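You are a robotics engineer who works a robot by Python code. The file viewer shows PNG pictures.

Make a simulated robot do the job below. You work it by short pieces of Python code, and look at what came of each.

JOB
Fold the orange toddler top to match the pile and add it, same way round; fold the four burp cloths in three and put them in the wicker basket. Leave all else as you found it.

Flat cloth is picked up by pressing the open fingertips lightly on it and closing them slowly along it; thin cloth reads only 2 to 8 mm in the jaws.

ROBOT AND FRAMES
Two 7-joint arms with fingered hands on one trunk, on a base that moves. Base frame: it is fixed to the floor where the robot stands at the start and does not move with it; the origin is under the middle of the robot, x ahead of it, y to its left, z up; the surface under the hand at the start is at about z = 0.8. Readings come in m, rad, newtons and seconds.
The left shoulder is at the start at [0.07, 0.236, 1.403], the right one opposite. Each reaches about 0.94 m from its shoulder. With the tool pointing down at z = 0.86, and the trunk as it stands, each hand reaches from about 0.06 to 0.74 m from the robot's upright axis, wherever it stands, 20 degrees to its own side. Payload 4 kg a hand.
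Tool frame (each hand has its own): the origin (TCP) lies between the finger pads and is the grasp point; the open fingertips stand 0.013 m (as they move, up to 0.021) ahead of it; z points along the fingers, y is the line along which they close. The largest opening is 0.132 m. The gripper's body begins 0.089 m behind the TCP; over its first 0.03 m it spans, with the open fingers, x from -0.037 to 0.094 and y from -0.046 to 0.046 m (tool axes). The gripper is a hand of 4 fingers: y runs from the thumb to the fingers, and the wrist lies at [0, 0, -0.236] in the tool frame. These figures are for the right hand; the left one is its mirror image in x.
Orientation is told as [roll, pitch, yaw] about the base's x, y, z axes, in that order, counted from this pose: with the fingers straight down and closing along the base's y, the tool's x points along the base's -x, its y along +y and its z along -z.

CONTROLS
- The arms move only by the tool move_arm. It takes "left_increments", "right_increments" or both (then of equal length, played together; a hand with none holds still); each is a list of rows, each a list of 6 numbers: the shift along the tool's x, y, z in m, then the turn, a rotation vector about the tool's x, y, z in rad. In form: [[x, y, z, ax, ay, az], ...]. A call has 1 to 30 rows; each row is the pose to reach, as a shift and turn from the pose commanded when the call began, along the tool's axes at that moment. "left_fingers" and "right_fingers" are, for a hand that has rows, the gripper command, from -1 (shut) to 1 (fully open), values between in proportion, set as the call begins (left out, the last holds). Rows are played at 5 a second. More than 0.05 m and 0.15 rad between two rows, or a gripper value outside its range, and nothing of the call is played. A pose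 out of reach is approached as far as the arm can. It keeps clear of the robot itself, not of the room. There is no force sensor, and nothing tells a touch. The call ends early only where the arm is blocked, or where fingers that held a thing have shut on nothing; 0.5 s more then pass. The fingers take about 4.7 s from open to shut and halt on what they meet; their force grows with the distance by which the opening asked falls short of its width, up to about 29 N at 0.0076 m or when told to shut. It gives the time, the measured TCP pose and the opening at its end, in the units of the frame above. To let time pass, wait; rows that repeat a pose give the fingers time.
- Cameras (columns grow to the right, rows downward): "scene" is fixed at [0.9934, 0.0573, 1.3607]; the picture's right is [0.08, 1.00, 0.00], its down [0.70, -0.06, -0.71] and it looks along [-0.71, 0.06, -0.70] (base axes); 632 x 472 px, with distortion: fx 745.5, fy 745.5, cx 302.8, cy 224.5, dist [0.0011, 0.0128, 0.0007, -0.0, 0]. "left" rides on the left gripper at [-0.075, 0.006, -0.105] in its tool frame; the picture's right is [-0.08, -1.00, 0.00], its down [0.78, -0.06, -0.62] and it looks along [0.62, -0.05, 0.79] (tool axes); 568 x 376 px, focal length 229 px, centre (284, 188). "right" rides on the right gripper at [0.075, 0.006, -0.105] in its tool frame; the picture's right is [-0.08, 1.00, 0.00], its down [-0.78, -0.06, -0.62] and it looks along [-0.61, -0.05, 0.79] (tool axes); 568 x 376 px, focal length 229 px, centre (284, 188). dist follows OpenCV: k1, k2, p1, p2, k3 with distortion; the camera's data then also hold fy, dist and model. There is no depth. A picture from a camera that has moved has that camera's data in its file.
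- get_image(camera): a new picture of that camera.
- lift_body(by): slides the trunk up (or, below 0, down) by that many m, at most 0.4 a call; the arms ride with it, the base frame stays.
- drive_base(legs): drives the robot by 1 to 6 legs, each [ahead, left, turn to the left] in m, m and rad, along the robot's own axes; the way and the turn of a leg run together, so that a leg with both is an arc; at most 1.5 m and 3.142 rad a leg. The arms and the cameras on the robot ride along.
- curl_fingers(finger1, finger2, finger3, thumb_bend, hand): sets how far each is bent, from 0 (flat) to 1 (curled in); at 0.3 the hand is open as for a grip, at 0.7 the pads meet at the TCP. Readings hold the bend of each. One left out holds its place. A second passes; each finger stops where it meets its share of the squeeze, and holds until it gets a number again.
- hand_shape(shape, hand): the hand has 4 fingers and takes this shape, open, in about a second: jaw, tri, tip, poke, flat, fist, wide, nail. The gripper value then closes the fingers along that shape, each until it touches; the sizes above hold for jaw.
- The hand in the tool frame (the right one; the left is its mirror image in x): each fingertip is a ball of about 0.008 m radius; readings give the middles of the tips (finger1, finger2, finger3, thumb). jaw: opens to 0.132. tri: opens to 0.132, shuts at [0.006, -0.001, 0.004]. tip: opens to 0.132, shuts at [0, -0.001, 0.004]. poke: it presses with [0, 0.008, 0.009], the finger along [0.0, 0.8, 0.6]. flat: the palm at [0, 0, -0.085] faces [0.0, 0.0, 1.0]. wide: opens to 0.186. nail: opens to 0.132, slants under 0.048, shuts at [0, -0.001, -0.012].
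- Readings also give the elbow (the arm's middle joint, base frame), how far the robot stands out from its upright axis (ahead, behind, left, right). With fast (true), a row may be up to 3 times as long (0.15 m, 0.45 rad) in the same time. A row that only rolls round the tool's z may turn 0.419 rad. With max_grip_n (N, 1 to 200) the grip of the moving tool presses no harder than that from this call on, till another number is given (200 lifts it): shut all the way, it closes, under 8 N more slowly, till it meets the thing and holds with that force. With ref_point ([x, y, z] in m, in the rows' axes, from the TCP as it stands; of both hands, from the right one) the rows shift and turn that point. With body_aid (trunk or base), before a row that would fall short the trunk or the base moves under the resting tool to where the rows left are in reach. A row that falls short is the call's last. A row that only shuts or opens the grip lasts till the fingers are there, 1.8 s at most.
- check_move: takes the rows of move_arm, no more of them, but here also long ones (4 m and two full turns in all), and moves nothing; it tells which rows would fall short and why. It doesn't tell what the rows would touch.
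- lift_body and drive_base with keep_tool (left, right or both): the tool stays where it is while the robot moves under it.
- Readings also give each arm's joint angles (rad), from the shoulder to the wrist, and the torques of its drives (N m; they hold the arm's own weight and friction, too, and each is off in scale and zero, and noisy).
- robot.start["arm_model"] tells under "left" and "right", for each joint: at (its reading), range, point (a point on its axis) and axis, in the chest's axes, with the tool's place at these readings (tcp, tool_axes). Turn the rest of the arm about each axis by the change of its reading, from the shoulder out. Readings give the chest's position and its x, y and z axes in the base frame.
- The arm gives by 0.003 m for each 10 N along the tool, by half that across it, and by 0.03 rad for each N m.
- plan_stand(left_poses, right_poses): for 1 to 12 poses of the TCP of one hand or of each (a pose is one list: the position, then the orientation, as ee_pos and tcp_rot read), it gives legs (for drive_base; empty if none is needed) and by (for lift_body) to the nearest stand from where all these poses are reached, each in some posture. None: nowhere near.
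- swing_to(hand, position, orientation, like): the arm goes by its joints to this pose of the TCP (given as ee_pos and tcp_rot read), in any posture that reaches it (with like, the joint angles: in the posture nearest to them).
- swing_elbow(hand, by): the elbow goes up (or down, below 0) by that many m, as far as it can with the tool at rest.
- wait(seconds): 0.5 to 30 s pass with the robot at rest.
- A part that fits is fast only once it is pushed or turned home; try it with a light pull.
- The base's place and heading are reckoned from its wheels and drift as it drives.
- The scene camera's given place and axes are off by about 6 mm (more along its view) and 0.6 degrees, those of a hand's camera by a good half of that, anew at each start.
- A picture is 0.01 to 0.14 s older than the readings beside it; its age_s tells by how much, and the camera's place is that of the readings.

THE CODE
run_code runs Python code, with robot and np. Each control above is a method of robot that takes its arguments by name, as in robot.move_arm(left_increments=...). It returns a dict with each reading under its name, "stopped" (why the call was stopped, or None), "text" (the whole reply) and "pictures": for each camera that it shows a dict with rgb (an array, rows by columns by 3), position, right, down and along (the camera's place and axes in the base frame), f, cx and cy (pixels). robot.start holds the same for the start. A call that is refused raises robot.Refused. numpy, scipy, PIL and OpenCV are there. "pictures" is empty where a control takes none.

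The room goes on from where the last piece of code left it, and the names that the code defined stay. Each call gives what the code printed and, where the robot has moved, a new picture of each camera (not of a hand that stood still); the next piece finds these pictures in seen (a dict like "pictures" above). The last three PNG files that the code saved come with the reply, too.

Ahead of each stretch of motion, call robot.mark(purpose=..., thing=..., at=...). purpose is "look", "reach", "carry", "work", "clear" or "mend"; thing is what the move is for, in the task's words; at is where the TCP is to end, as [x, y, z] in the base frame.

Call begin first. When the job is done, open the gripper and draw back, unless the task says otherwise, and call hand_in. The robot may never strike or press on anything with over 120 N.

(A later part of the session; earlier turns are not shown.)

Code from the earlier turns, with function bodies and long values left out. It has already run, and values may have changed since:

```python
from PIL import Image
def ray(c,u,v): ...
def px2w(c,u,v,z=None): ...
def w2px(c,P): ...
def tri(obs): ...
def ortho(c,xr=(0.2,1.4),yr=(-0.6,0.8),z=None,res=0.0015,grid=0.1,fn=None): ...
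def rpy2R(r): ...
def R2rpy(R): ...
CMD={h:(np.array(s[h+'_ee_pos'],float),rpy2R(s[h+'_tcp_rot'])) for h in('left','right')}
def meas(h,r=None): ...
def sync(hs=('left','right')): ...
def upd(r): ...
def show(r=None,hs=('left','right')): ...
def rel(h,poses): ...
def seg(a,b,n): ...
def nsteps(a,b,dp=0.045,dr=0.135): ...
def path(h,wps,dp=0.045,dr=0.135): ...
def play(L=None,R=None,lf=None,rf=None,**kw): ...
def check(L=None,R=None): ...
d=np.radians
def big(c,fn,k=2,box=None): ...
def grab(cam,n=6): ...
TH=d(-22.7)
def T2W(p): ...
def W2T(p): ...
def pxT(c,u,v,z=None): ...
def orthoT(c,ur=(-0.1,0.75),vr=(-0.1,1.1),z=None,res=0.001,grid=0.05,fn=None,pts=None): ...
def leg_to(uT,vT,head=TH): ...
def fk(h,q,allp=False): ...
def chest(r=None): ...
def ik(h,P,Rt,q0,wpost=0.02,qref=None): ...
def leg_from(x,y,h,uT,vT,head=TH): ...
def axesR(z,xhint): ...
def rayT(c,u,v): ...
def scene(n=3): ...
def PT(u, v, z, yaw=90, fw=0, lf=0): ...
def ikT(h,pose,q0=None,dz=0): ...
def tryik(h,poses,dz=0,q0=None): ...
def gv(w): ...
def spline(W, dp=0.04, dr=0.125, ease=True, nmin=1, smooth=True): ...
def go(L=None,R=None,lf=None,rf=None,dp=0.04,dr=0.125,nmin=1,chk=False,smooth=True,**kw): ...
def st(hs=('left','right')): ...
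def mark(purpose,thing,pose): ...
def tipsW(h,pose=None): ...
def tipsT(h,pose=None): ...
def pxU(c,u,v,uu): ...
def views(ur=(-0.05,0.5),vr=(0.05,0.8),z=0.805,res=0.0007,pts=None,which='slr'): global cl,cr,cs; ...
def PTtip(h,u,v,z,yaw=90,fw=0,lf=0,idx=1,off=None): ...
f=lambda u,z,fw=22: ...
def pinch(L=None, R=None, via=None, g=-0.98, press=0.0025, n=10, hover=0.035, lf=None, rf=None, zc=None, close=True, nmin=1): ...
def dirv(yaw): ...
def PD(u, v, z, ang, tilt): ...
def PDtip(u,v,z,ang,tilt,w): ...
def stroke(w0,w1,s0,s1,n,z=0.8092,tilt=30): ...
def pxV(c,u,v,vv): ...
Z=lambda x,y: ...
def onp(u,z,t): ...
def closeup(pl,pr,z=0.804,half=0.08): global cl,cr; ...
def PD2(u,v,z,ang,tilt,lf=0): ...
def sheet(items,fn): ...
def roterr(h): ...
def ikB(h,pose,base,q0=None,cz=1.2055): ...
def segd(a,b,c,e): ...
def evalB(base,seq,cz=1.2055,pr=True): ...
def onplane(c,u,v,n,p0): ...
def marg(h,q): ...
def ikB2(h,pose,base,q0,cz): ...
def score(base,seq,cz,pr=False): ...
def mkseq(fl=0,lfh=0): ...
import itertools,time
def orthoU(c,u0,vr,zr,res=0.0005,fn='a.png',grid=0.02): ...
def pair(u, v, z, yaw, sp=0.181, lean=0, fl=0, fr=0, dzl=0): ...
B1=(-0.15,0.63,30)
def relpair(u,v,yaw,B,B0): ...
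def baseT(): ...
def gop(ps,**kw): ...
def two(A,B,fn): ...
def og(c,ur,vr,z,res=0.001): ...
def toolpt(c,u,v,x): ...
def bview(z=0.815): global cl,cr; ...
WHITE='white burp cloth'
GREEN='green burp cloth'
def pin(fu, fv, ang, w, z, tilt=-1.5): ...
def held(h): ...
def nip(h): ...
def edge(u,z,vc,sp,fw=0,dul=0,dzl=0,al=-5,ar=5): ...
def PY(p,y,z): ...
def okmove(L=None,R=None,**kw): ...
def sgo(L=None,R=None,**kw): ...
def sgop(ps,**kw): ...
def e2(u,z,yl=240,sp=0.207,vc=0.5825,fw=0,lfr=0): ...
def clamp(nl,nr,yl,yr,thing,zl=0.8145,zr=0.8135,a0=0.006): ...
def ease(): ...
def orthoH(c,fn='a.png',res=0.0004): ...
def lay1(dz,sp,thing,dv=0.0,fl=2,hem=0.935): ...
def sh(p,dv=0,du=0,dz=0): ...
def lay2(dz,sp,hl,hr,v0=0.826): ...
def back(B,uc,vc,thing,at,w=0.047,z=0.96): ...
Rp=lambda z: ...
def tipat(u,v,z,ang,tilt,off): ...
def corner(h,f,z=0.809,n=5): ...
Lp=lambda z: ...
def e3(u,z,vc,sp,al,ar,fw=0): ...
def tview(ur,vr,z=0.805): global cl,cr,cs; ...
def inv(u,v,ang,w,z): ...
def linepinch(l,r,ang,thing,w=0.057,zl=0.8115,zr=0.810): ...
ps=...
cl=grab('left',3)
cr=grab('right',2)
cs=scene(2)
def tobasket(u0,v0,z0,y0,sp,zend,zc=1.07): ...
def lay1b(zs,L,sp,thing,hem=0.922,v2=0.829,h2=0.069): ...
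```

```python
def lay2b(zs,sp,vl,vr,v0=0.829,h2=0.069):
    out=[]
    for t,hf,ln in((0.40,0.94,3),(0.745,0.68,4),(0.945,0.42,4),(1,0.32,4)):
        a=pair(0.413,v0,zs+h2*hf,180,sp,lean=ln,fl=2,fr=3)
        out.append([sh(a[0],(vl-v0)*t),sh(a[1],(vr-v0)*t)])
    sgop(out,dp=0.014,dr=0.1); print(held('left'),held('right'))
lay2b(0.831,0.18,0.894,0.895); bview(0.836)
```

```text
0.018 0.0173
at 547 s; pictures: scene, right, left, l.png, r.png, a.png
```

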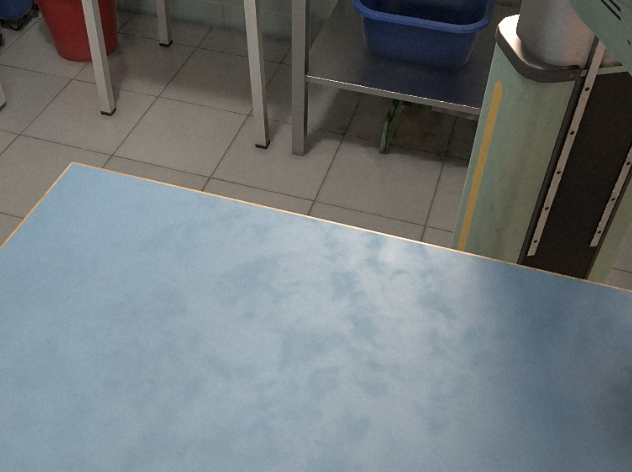

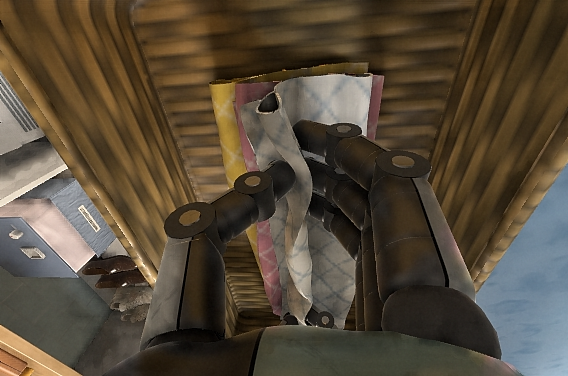

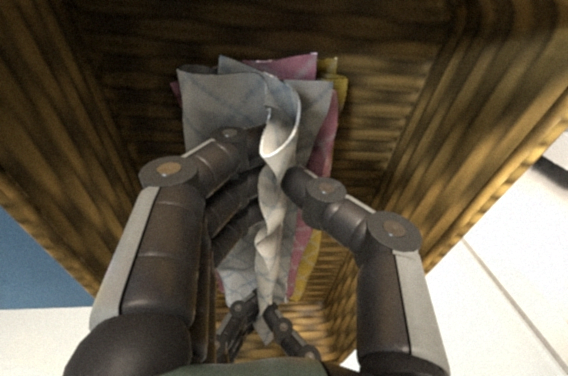

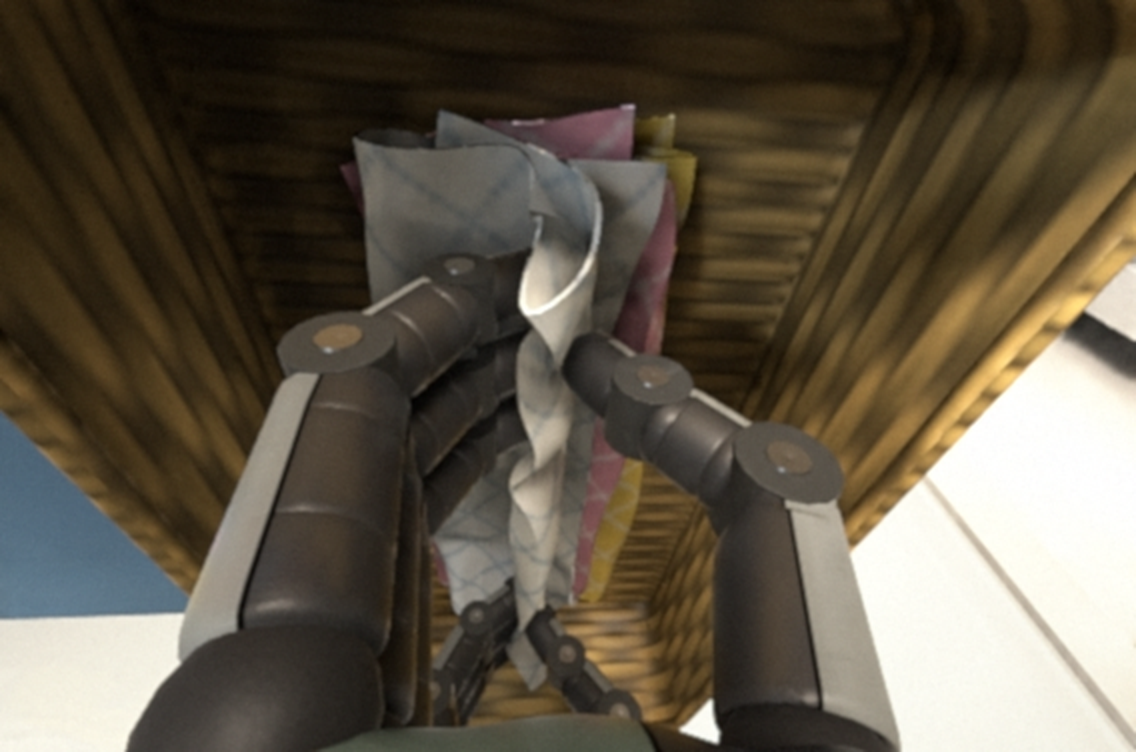

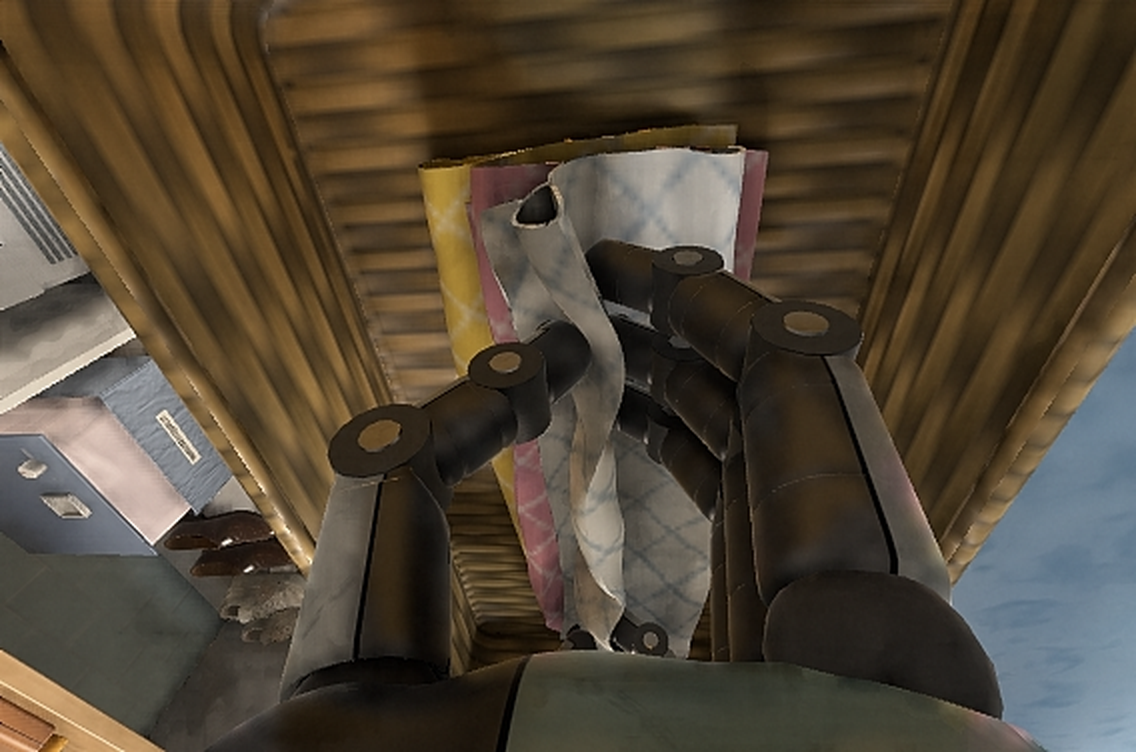

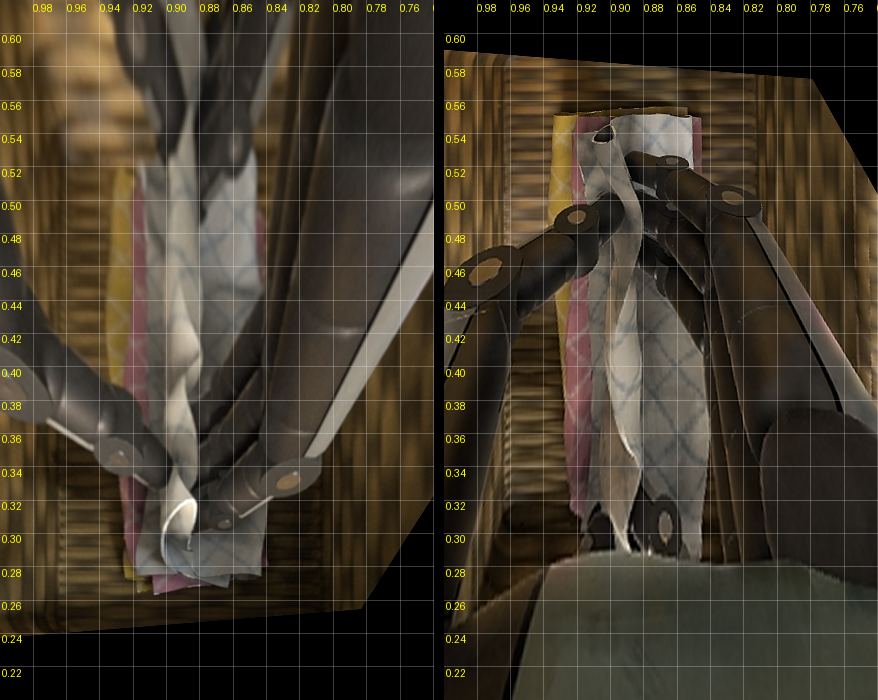

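```python
L0,R0_=CMD['left'],CMD['right']
sgo(L=[sh(L0,-0.012,0,0.006),sh(L0,-0.012,0,0.0)],R=[sh(R0_,-0.014,0,0.006),sh(R0_,-0.014,0,0)],dp=0.012)
def letgo(thing,b=0.034,dzb=0.002):
    L0,R0_=CMD['left'],CMD['right']; up=pair(0.413,0.885,0.965,180,0.184,lean=10,fl=5,fr=6)
    Lw=[sh(L0,0.008,0,0.001),sh(L0,b,0,dzb),sh(L0,b,0,0.045),up[0]]
    Rw=[sh(R0_,0.008,0,0.001),sh(R0_,b,0,dzb),sh(R0_,b,0,0.045),up[1]]
    mark('clear',thing,Lw[-1])
    sgo(L=Lw,R=Rw,dp=[0.0025,0.01,0.02,0.035],lf=gv(0.028),rf=gv(0.028))
letgo(WHITE); bview(0.84)
```

```text
at 552 s; pictures: scene, right, left, l.png, r.png, a.png
```

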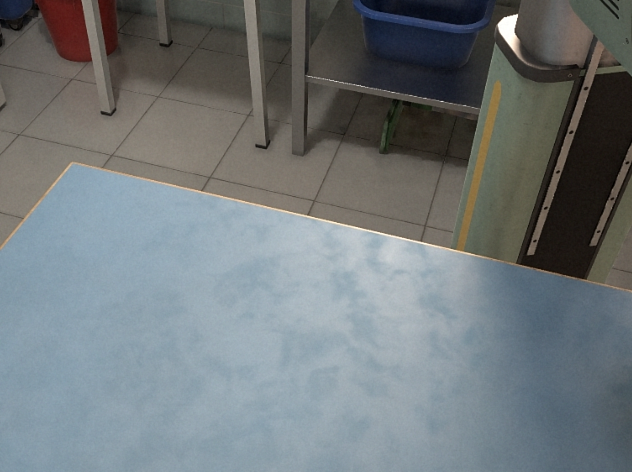

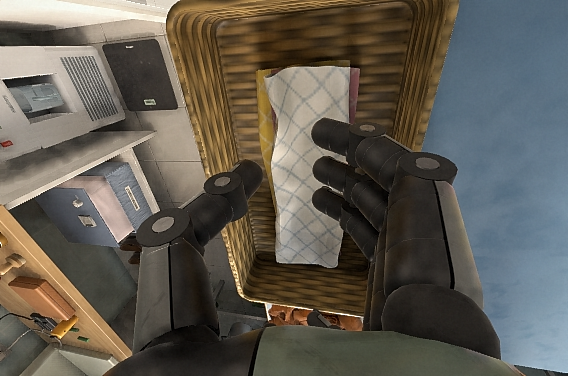

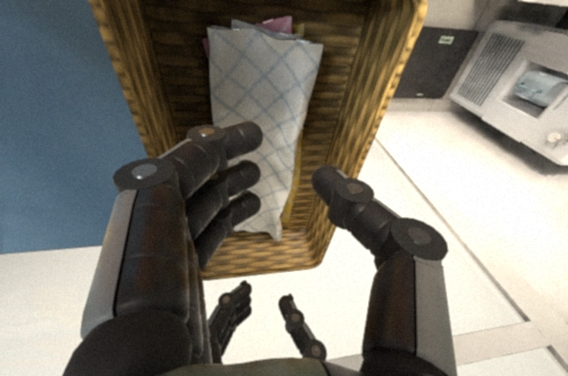

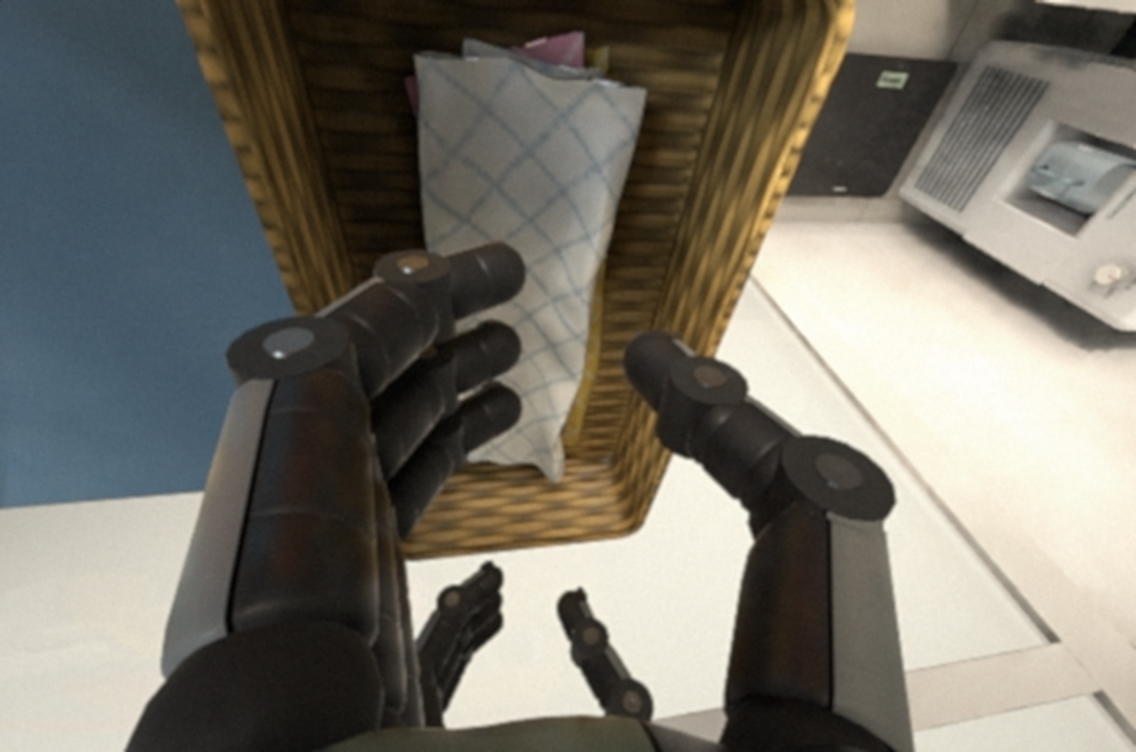

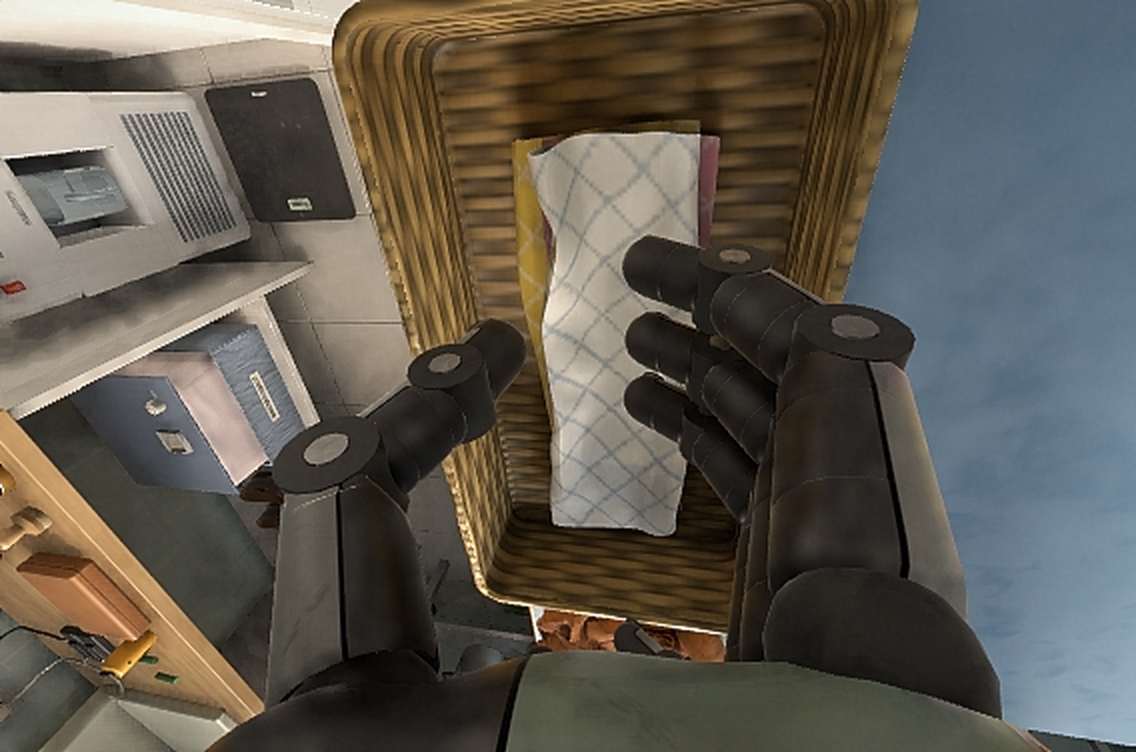

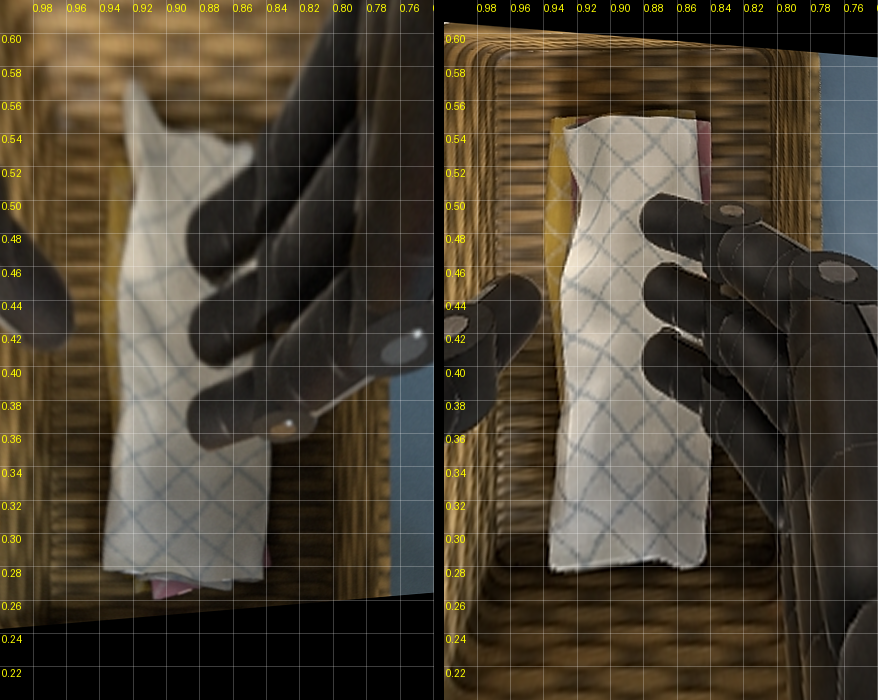

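```python
def Rb(v,z,u=0.513,lean=8): return pair(u-0.092,v,z,180,0.184,lean=lean,fl=0,fr=2)[1]
mark('work',WHITE,Rb(0.93,0.85))
sgo(R=[Rb(0.887,0.885),Rb(0.893,0.856),Rb(0.915,0.851),Rb(0.932,0.849),Rb(0.928,0.885),pair(0.413,0.885,0.965,180,0.184,lean=10,fl=5,fr=6)[1]],rf=gv(0.008),dp=[0.03,0.015,0.009,0.008,0.018,0.035])
bview(0.84)
```

```text
at 555 s; pictures: scene, right, l.png, r.png, a.png
```

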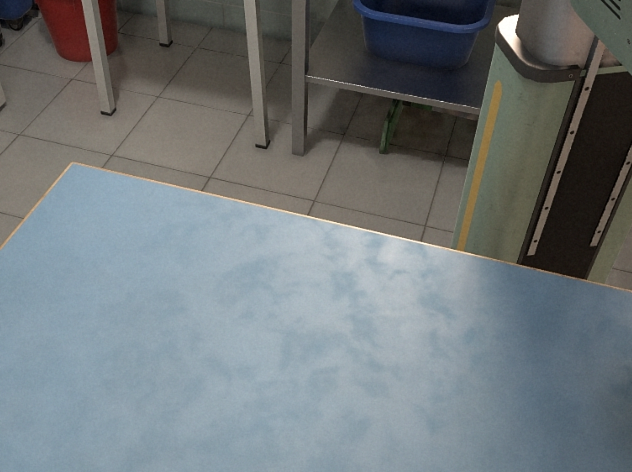

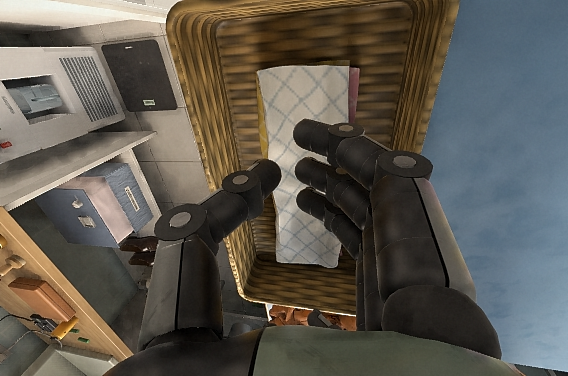

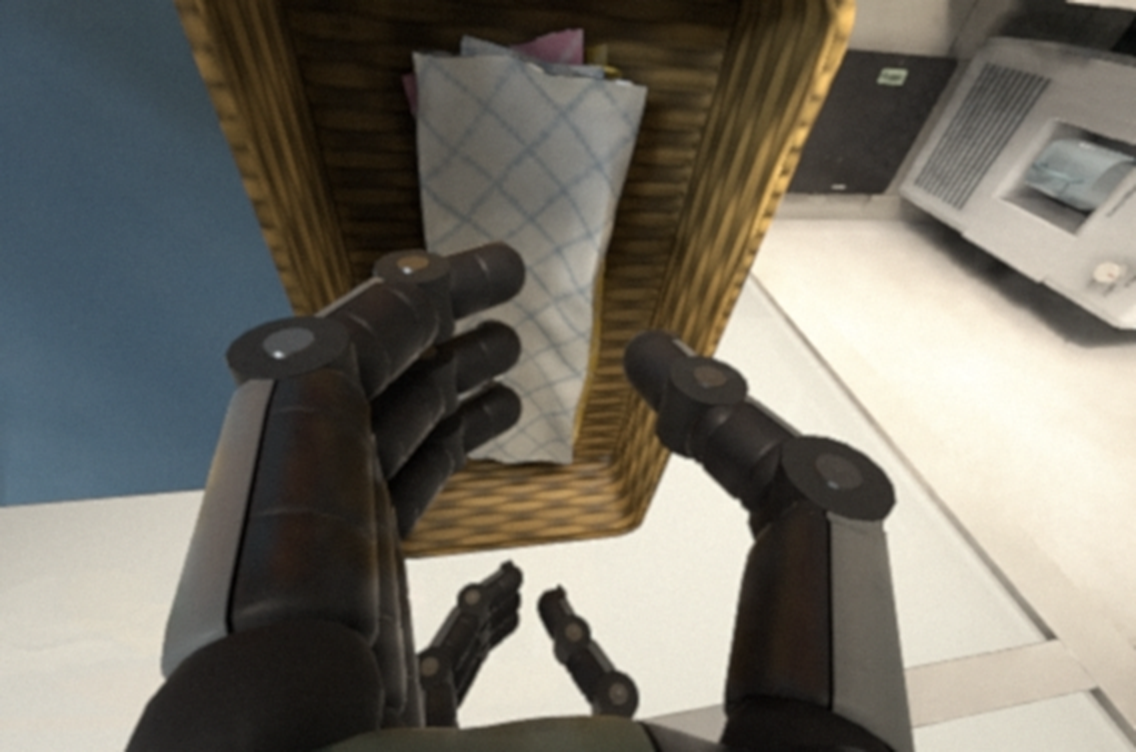

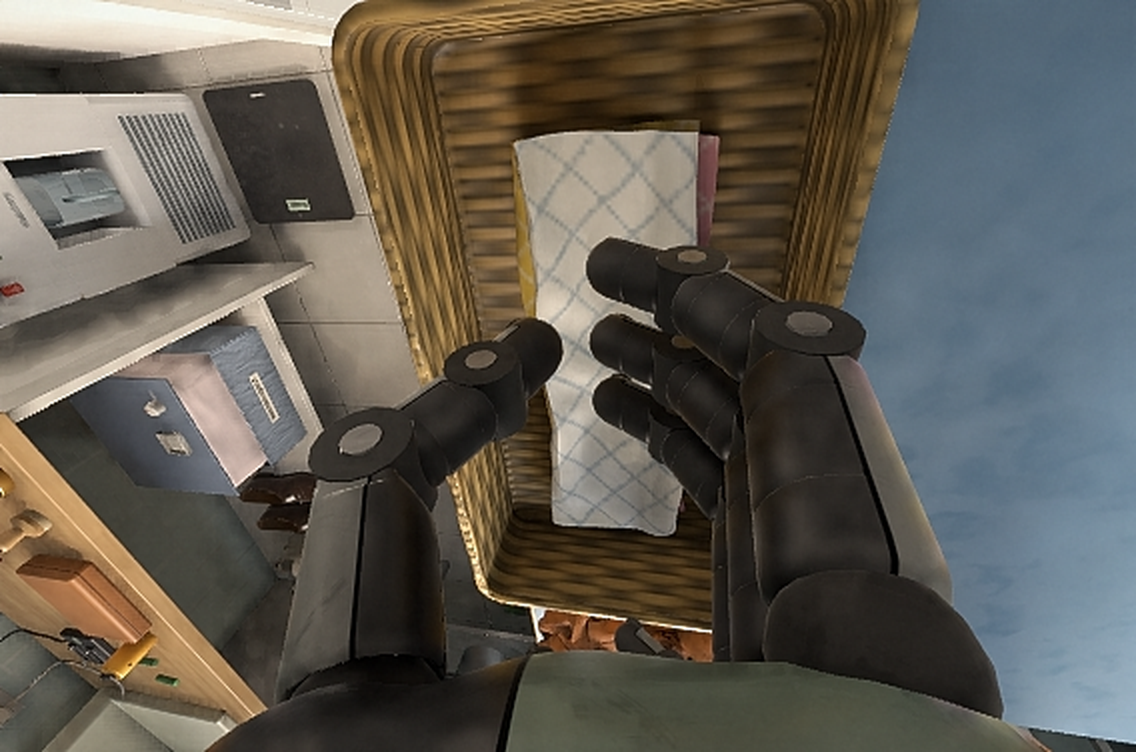

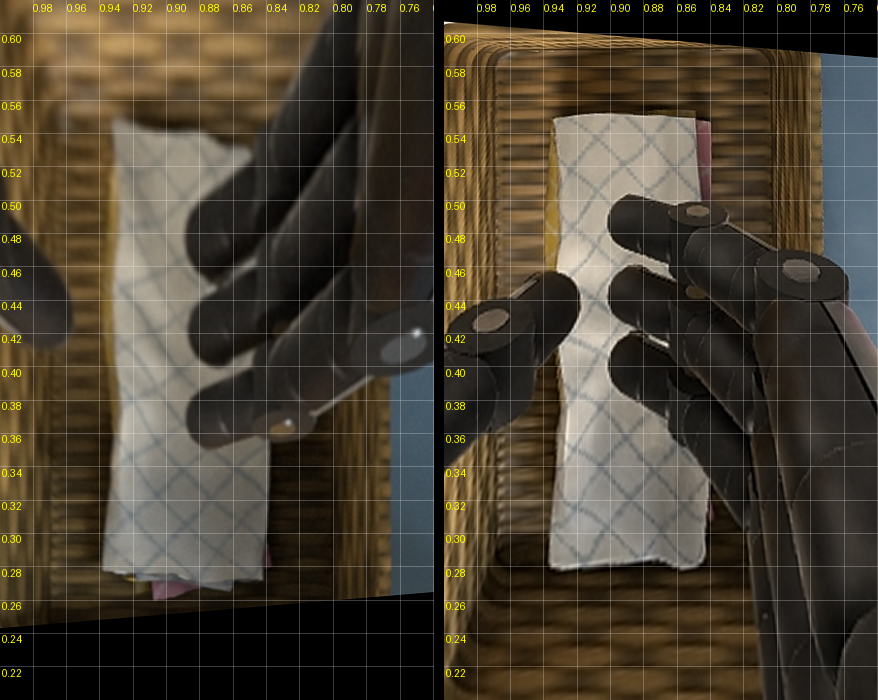

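```python
cs=scene(4); big(cs,'s.png',2)
orthoT(cs,(0.2,0.68),(-0.08,0.4),0.805,0.0005,grid=0.02,fn='a.png')
print(baseT()); st() if 'st' in globals() else None
```

```text
(np.float64(-0.15067351774554158), np.float64(0.62995141959534), np.float64(30.148451336700703))
t 555.4 stop None chestz 1.2032
l T [0.3207 0.8865 0.9644] err [-0.3  1.5 -0.6] rot 0.3 w 0.028 tips [[-0.0228, 0.0217, 0.005], [0.0, 0.0219, 0.005], [0.023, 0.0217, 0.0049], [-0.0001, -0.0239, 0.0036]] q [2.159, -0.037, -2.108, 1.634, -1.107, 0.393, 1.101] tq [20.96, 2.45, 7.24, -4.75, -0.21, -0.2, -0.17]
r T [0.5052 0.8865 0.9651] err [0.2 1.5 0.1] rot 0.1 w 0.0084 tips [[0.0237, 0.0117, 0.0047], [-0.0002, 0.012, 0.0054], [-0.0229, 0.0118, 0.0053], [0.0001, -0.0132, 0.0026]] q [1.946, 0.257, -2.089, 1.192, -1.108, 0.398, -1.628] tq [22.34, 0.39, 6.86, -3.64, 0.24, -0.03, -0.01]
at 555 s; pictures: s.png, a.png
```

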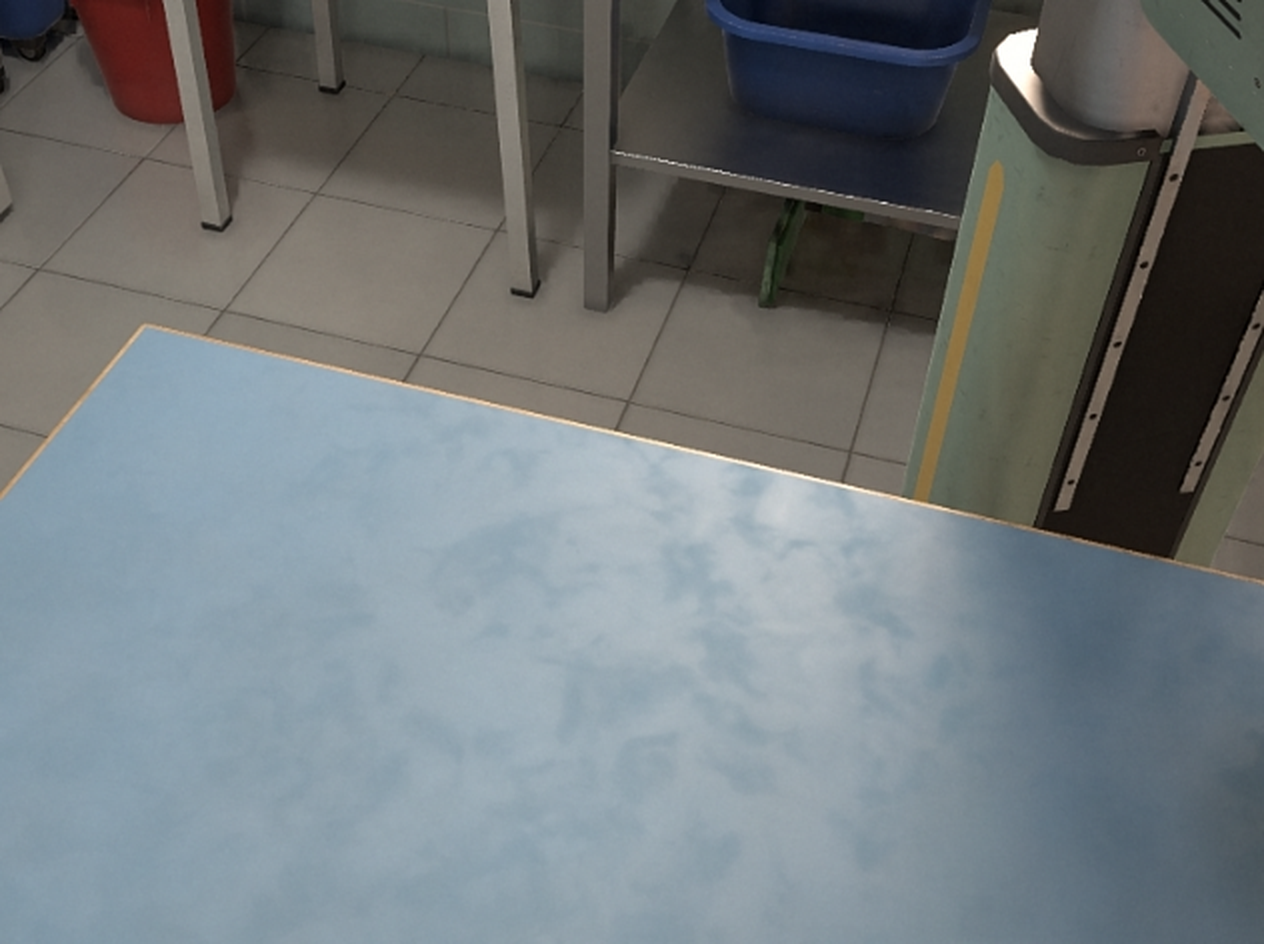

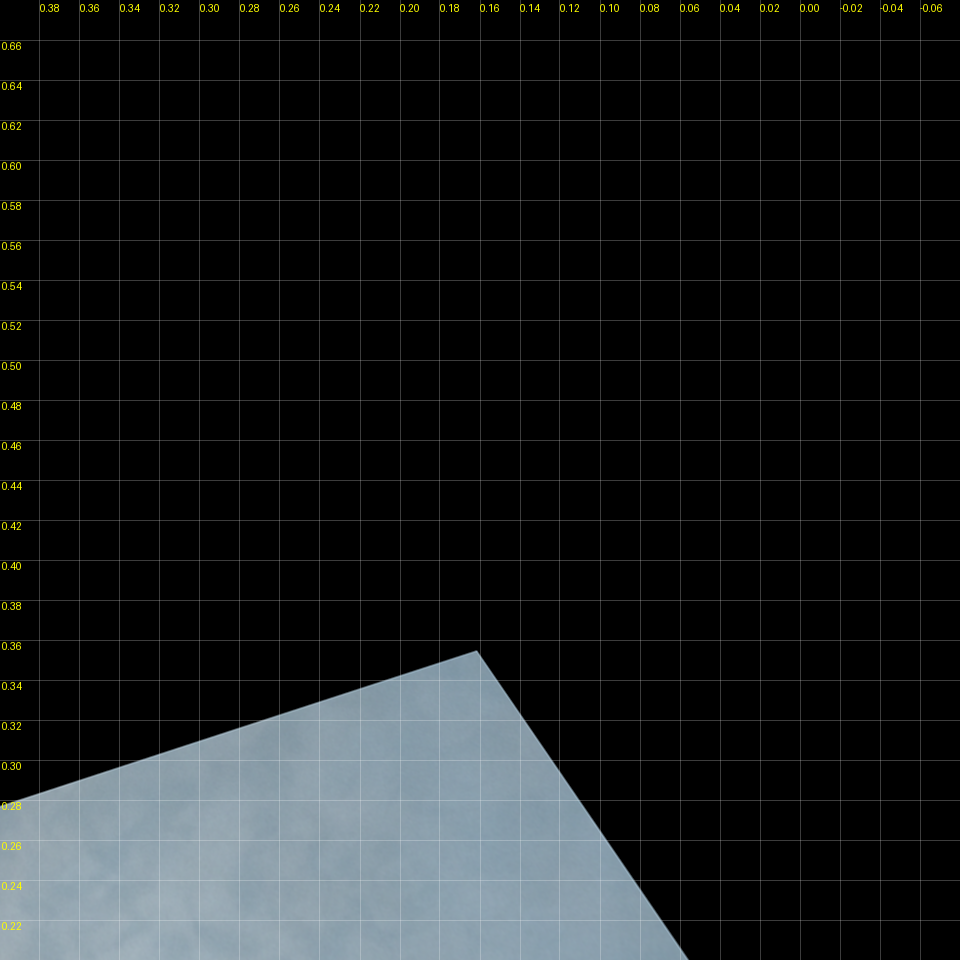

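```python
back((-0.18,0.29,-8),0.34,0.17,GREEN,PD(0.44,0.19,0.81,0,0),w=0.055,z=0.97)
cl=grab('left',4); cr=grab('right',3); big(cl,'l.png',2); big(cr,'r.png',2)
two(orthoT(cl,(0.34,0.66),(-0.04,0.28),0.805,0.0005,grid=0.02),orthoT(cr,(0.34,0.66),(-0.04,0.28),0.805,0.0005,grid=0.02),'a.png')
```

```text
0.33238535171515343 0.8567864447465612 143.1484513367007
None (np.float64(-0.1810527925887717), np.float64(0.2851162855674983), np.float64(-8.411608275603703))
t 560.0 stop None chestz 1.2029
l T [0.3156 0.2507 0.9702] err [0. 0. 0.] rot 0.0 w 0.054 tips [[-0.0232, 0.0355, 0.0057], [0.0003, 0.0348, 0.0054], [0.0231, 0.0354, 0.005], [0.0005, -0.0369, 0.004]] q [2.229, 0.187, -2.171, 1.833, -0.962, 0.504, 0.435] tq [20.17, 0.83, 7.26, -5.13, 0.0, 0.12, -0.22]
r T [0.3625 0.0718 0.9705] err [0. 0. 0.] rot 0.0 w 0.054 tips [[0.0232, 0.0352, 0.0047], [0.0005, 0.0349, 0.0049], [-0.0233, 0.0351, 0.0047], [0.0005, -0.0371, 0.0032]] q [2.063, 0.379, -2.072, 1.607, -1.251, 0.436, -0.789] tq [19.67, -0.12, 8.05, -3.18, 0.07, -0.01, 0.01]
at 560 s; pictures: scene, right, left, l.png, r.png, a.png
```

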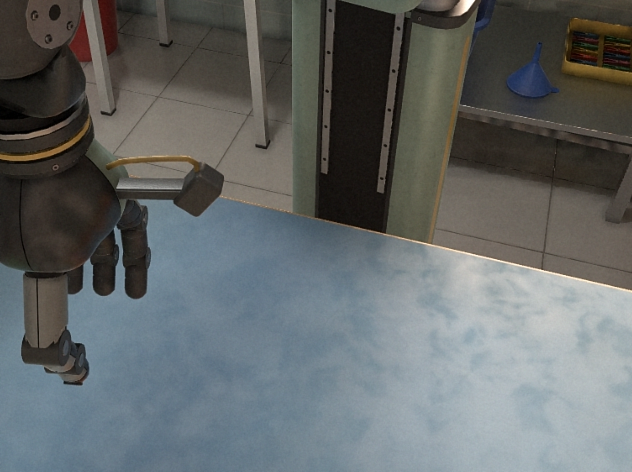

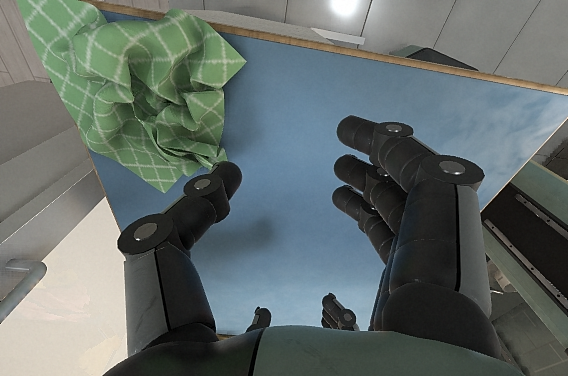

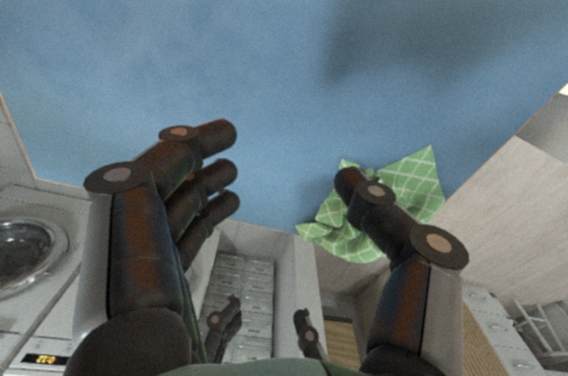

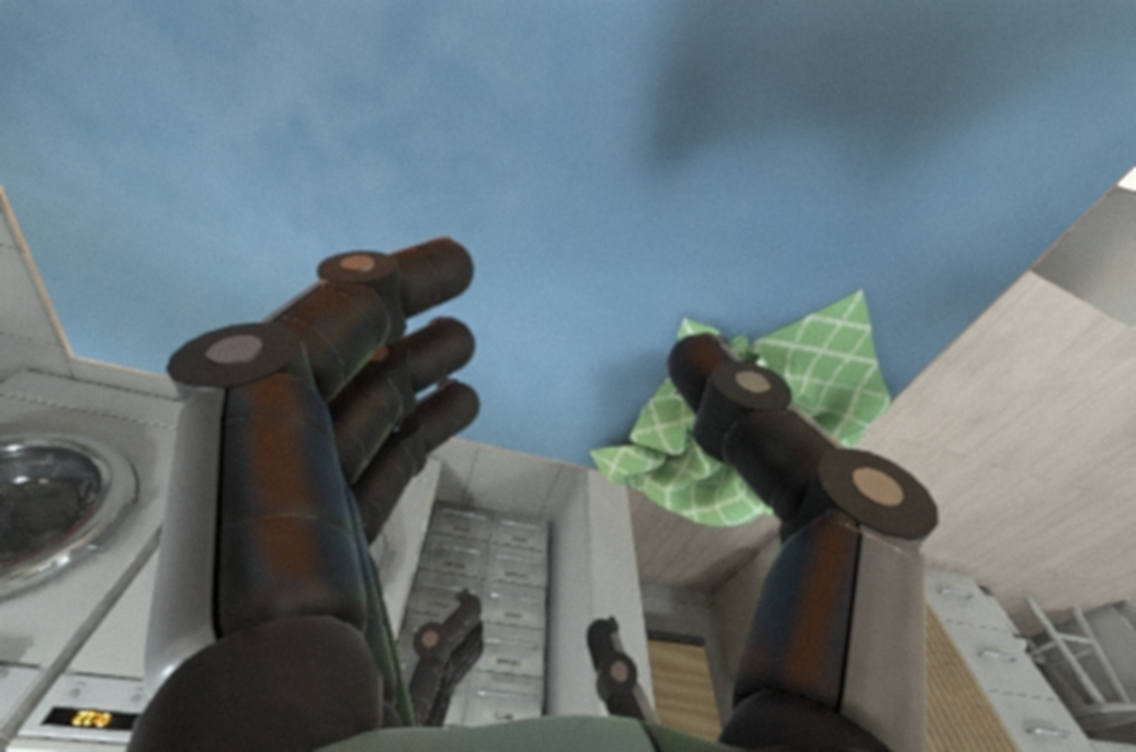

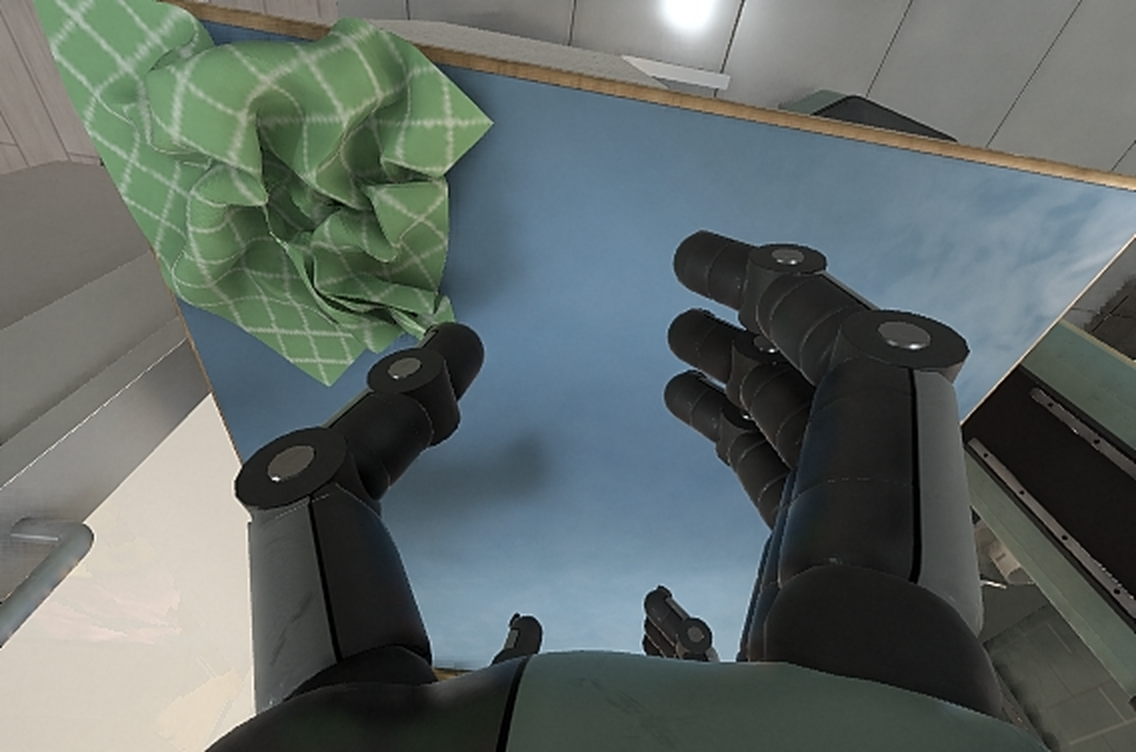

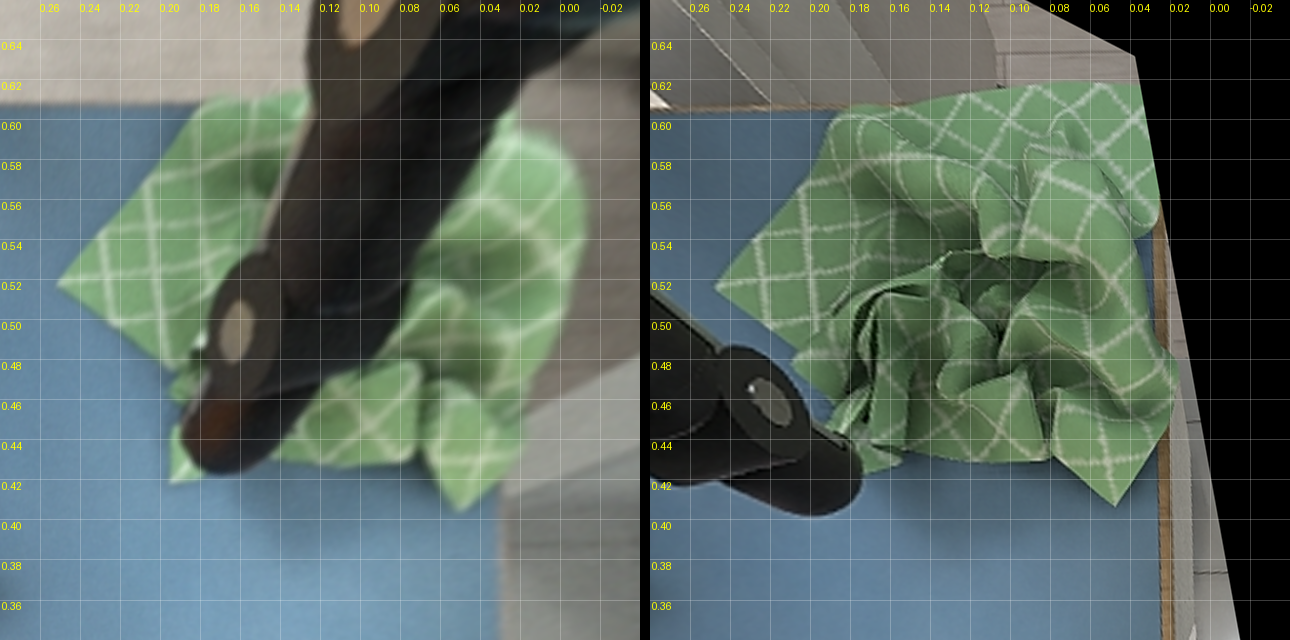

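```python
P,e=tri([(cl,591/2,453/2),(cr,494/2,123/2)]); print('C',W2T(P),e)
P,e=tri([(cl,862/2,290/2),(cr,329/2,387/2)]); print('A',W2T(P),e)
Lp=PD(0.405,0.225,0.885,-35,0); Rp=PD(0.425,0.045,0.895,5,0)
mark('reach',GREEN,Lp)
sgo(L=[Lp],R=[Rp],dp=0.03,dr=0.125)
st()
cl=grab('left',4); cr=grab('right',3); big(cl,'l.png',2); big(cr,'r.png',2)
two(orthoT(cl,(0.36,0.56),(0.0,0.26),0.805,0.0004,grid=0.02),orthoT(cr,(0.36,0.56),(0.0,0.26),0.805,0.0004,grid=0.02),'a.png')
```

```text
C [0.40645045 0.0479703  0.8053174 ] [array([-0.2, -0. ]), array([-0.4,  0. ])]
A [0.51813275 0.25109738 0.80428494] [array([-1.4, -0.4]), array([-1.2,  0.5])]
t 562.6 stop None chestz 1.2019
l T [0.4054 0.2251 0.8852] err [0.4 0.1 0.2] rot 0.2 w 0.0542 tips [[-0.0232, 0.0355, 0.0057], [0.0003, 0.0348, 0.0054], [0.0231, 0.0354, 0.005], [0.0005, -0.0369, 0.004]] q [1.95, 0.044, -2.232, 1.382, -0.998, 0.483, -0.677] tq [24.12, 0.36, 7.94, -4.5, -0.08, 0.05, -0.13]
r T [0.4259 0.0458 0.8953] err [0.9 0.8 0.3] rot 0.2 w 0.054 tips [[0.0232, 0.0352, 0.0047], [0.0005, 0.0349, 0.0049], [-0.0233, 0.0351, 0.0047], [0.0005, -0.0371, 0.0032]] q [1.885, 0.283, -2.157, 1.279, -1.175, 0.424, -0.808] tq [22.34, 0.85, 7.35, -2.79, -0.05, -0.11, 0.12]
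at 563 s; pictures: scene, right, left, l.png, r.png, a.png
```

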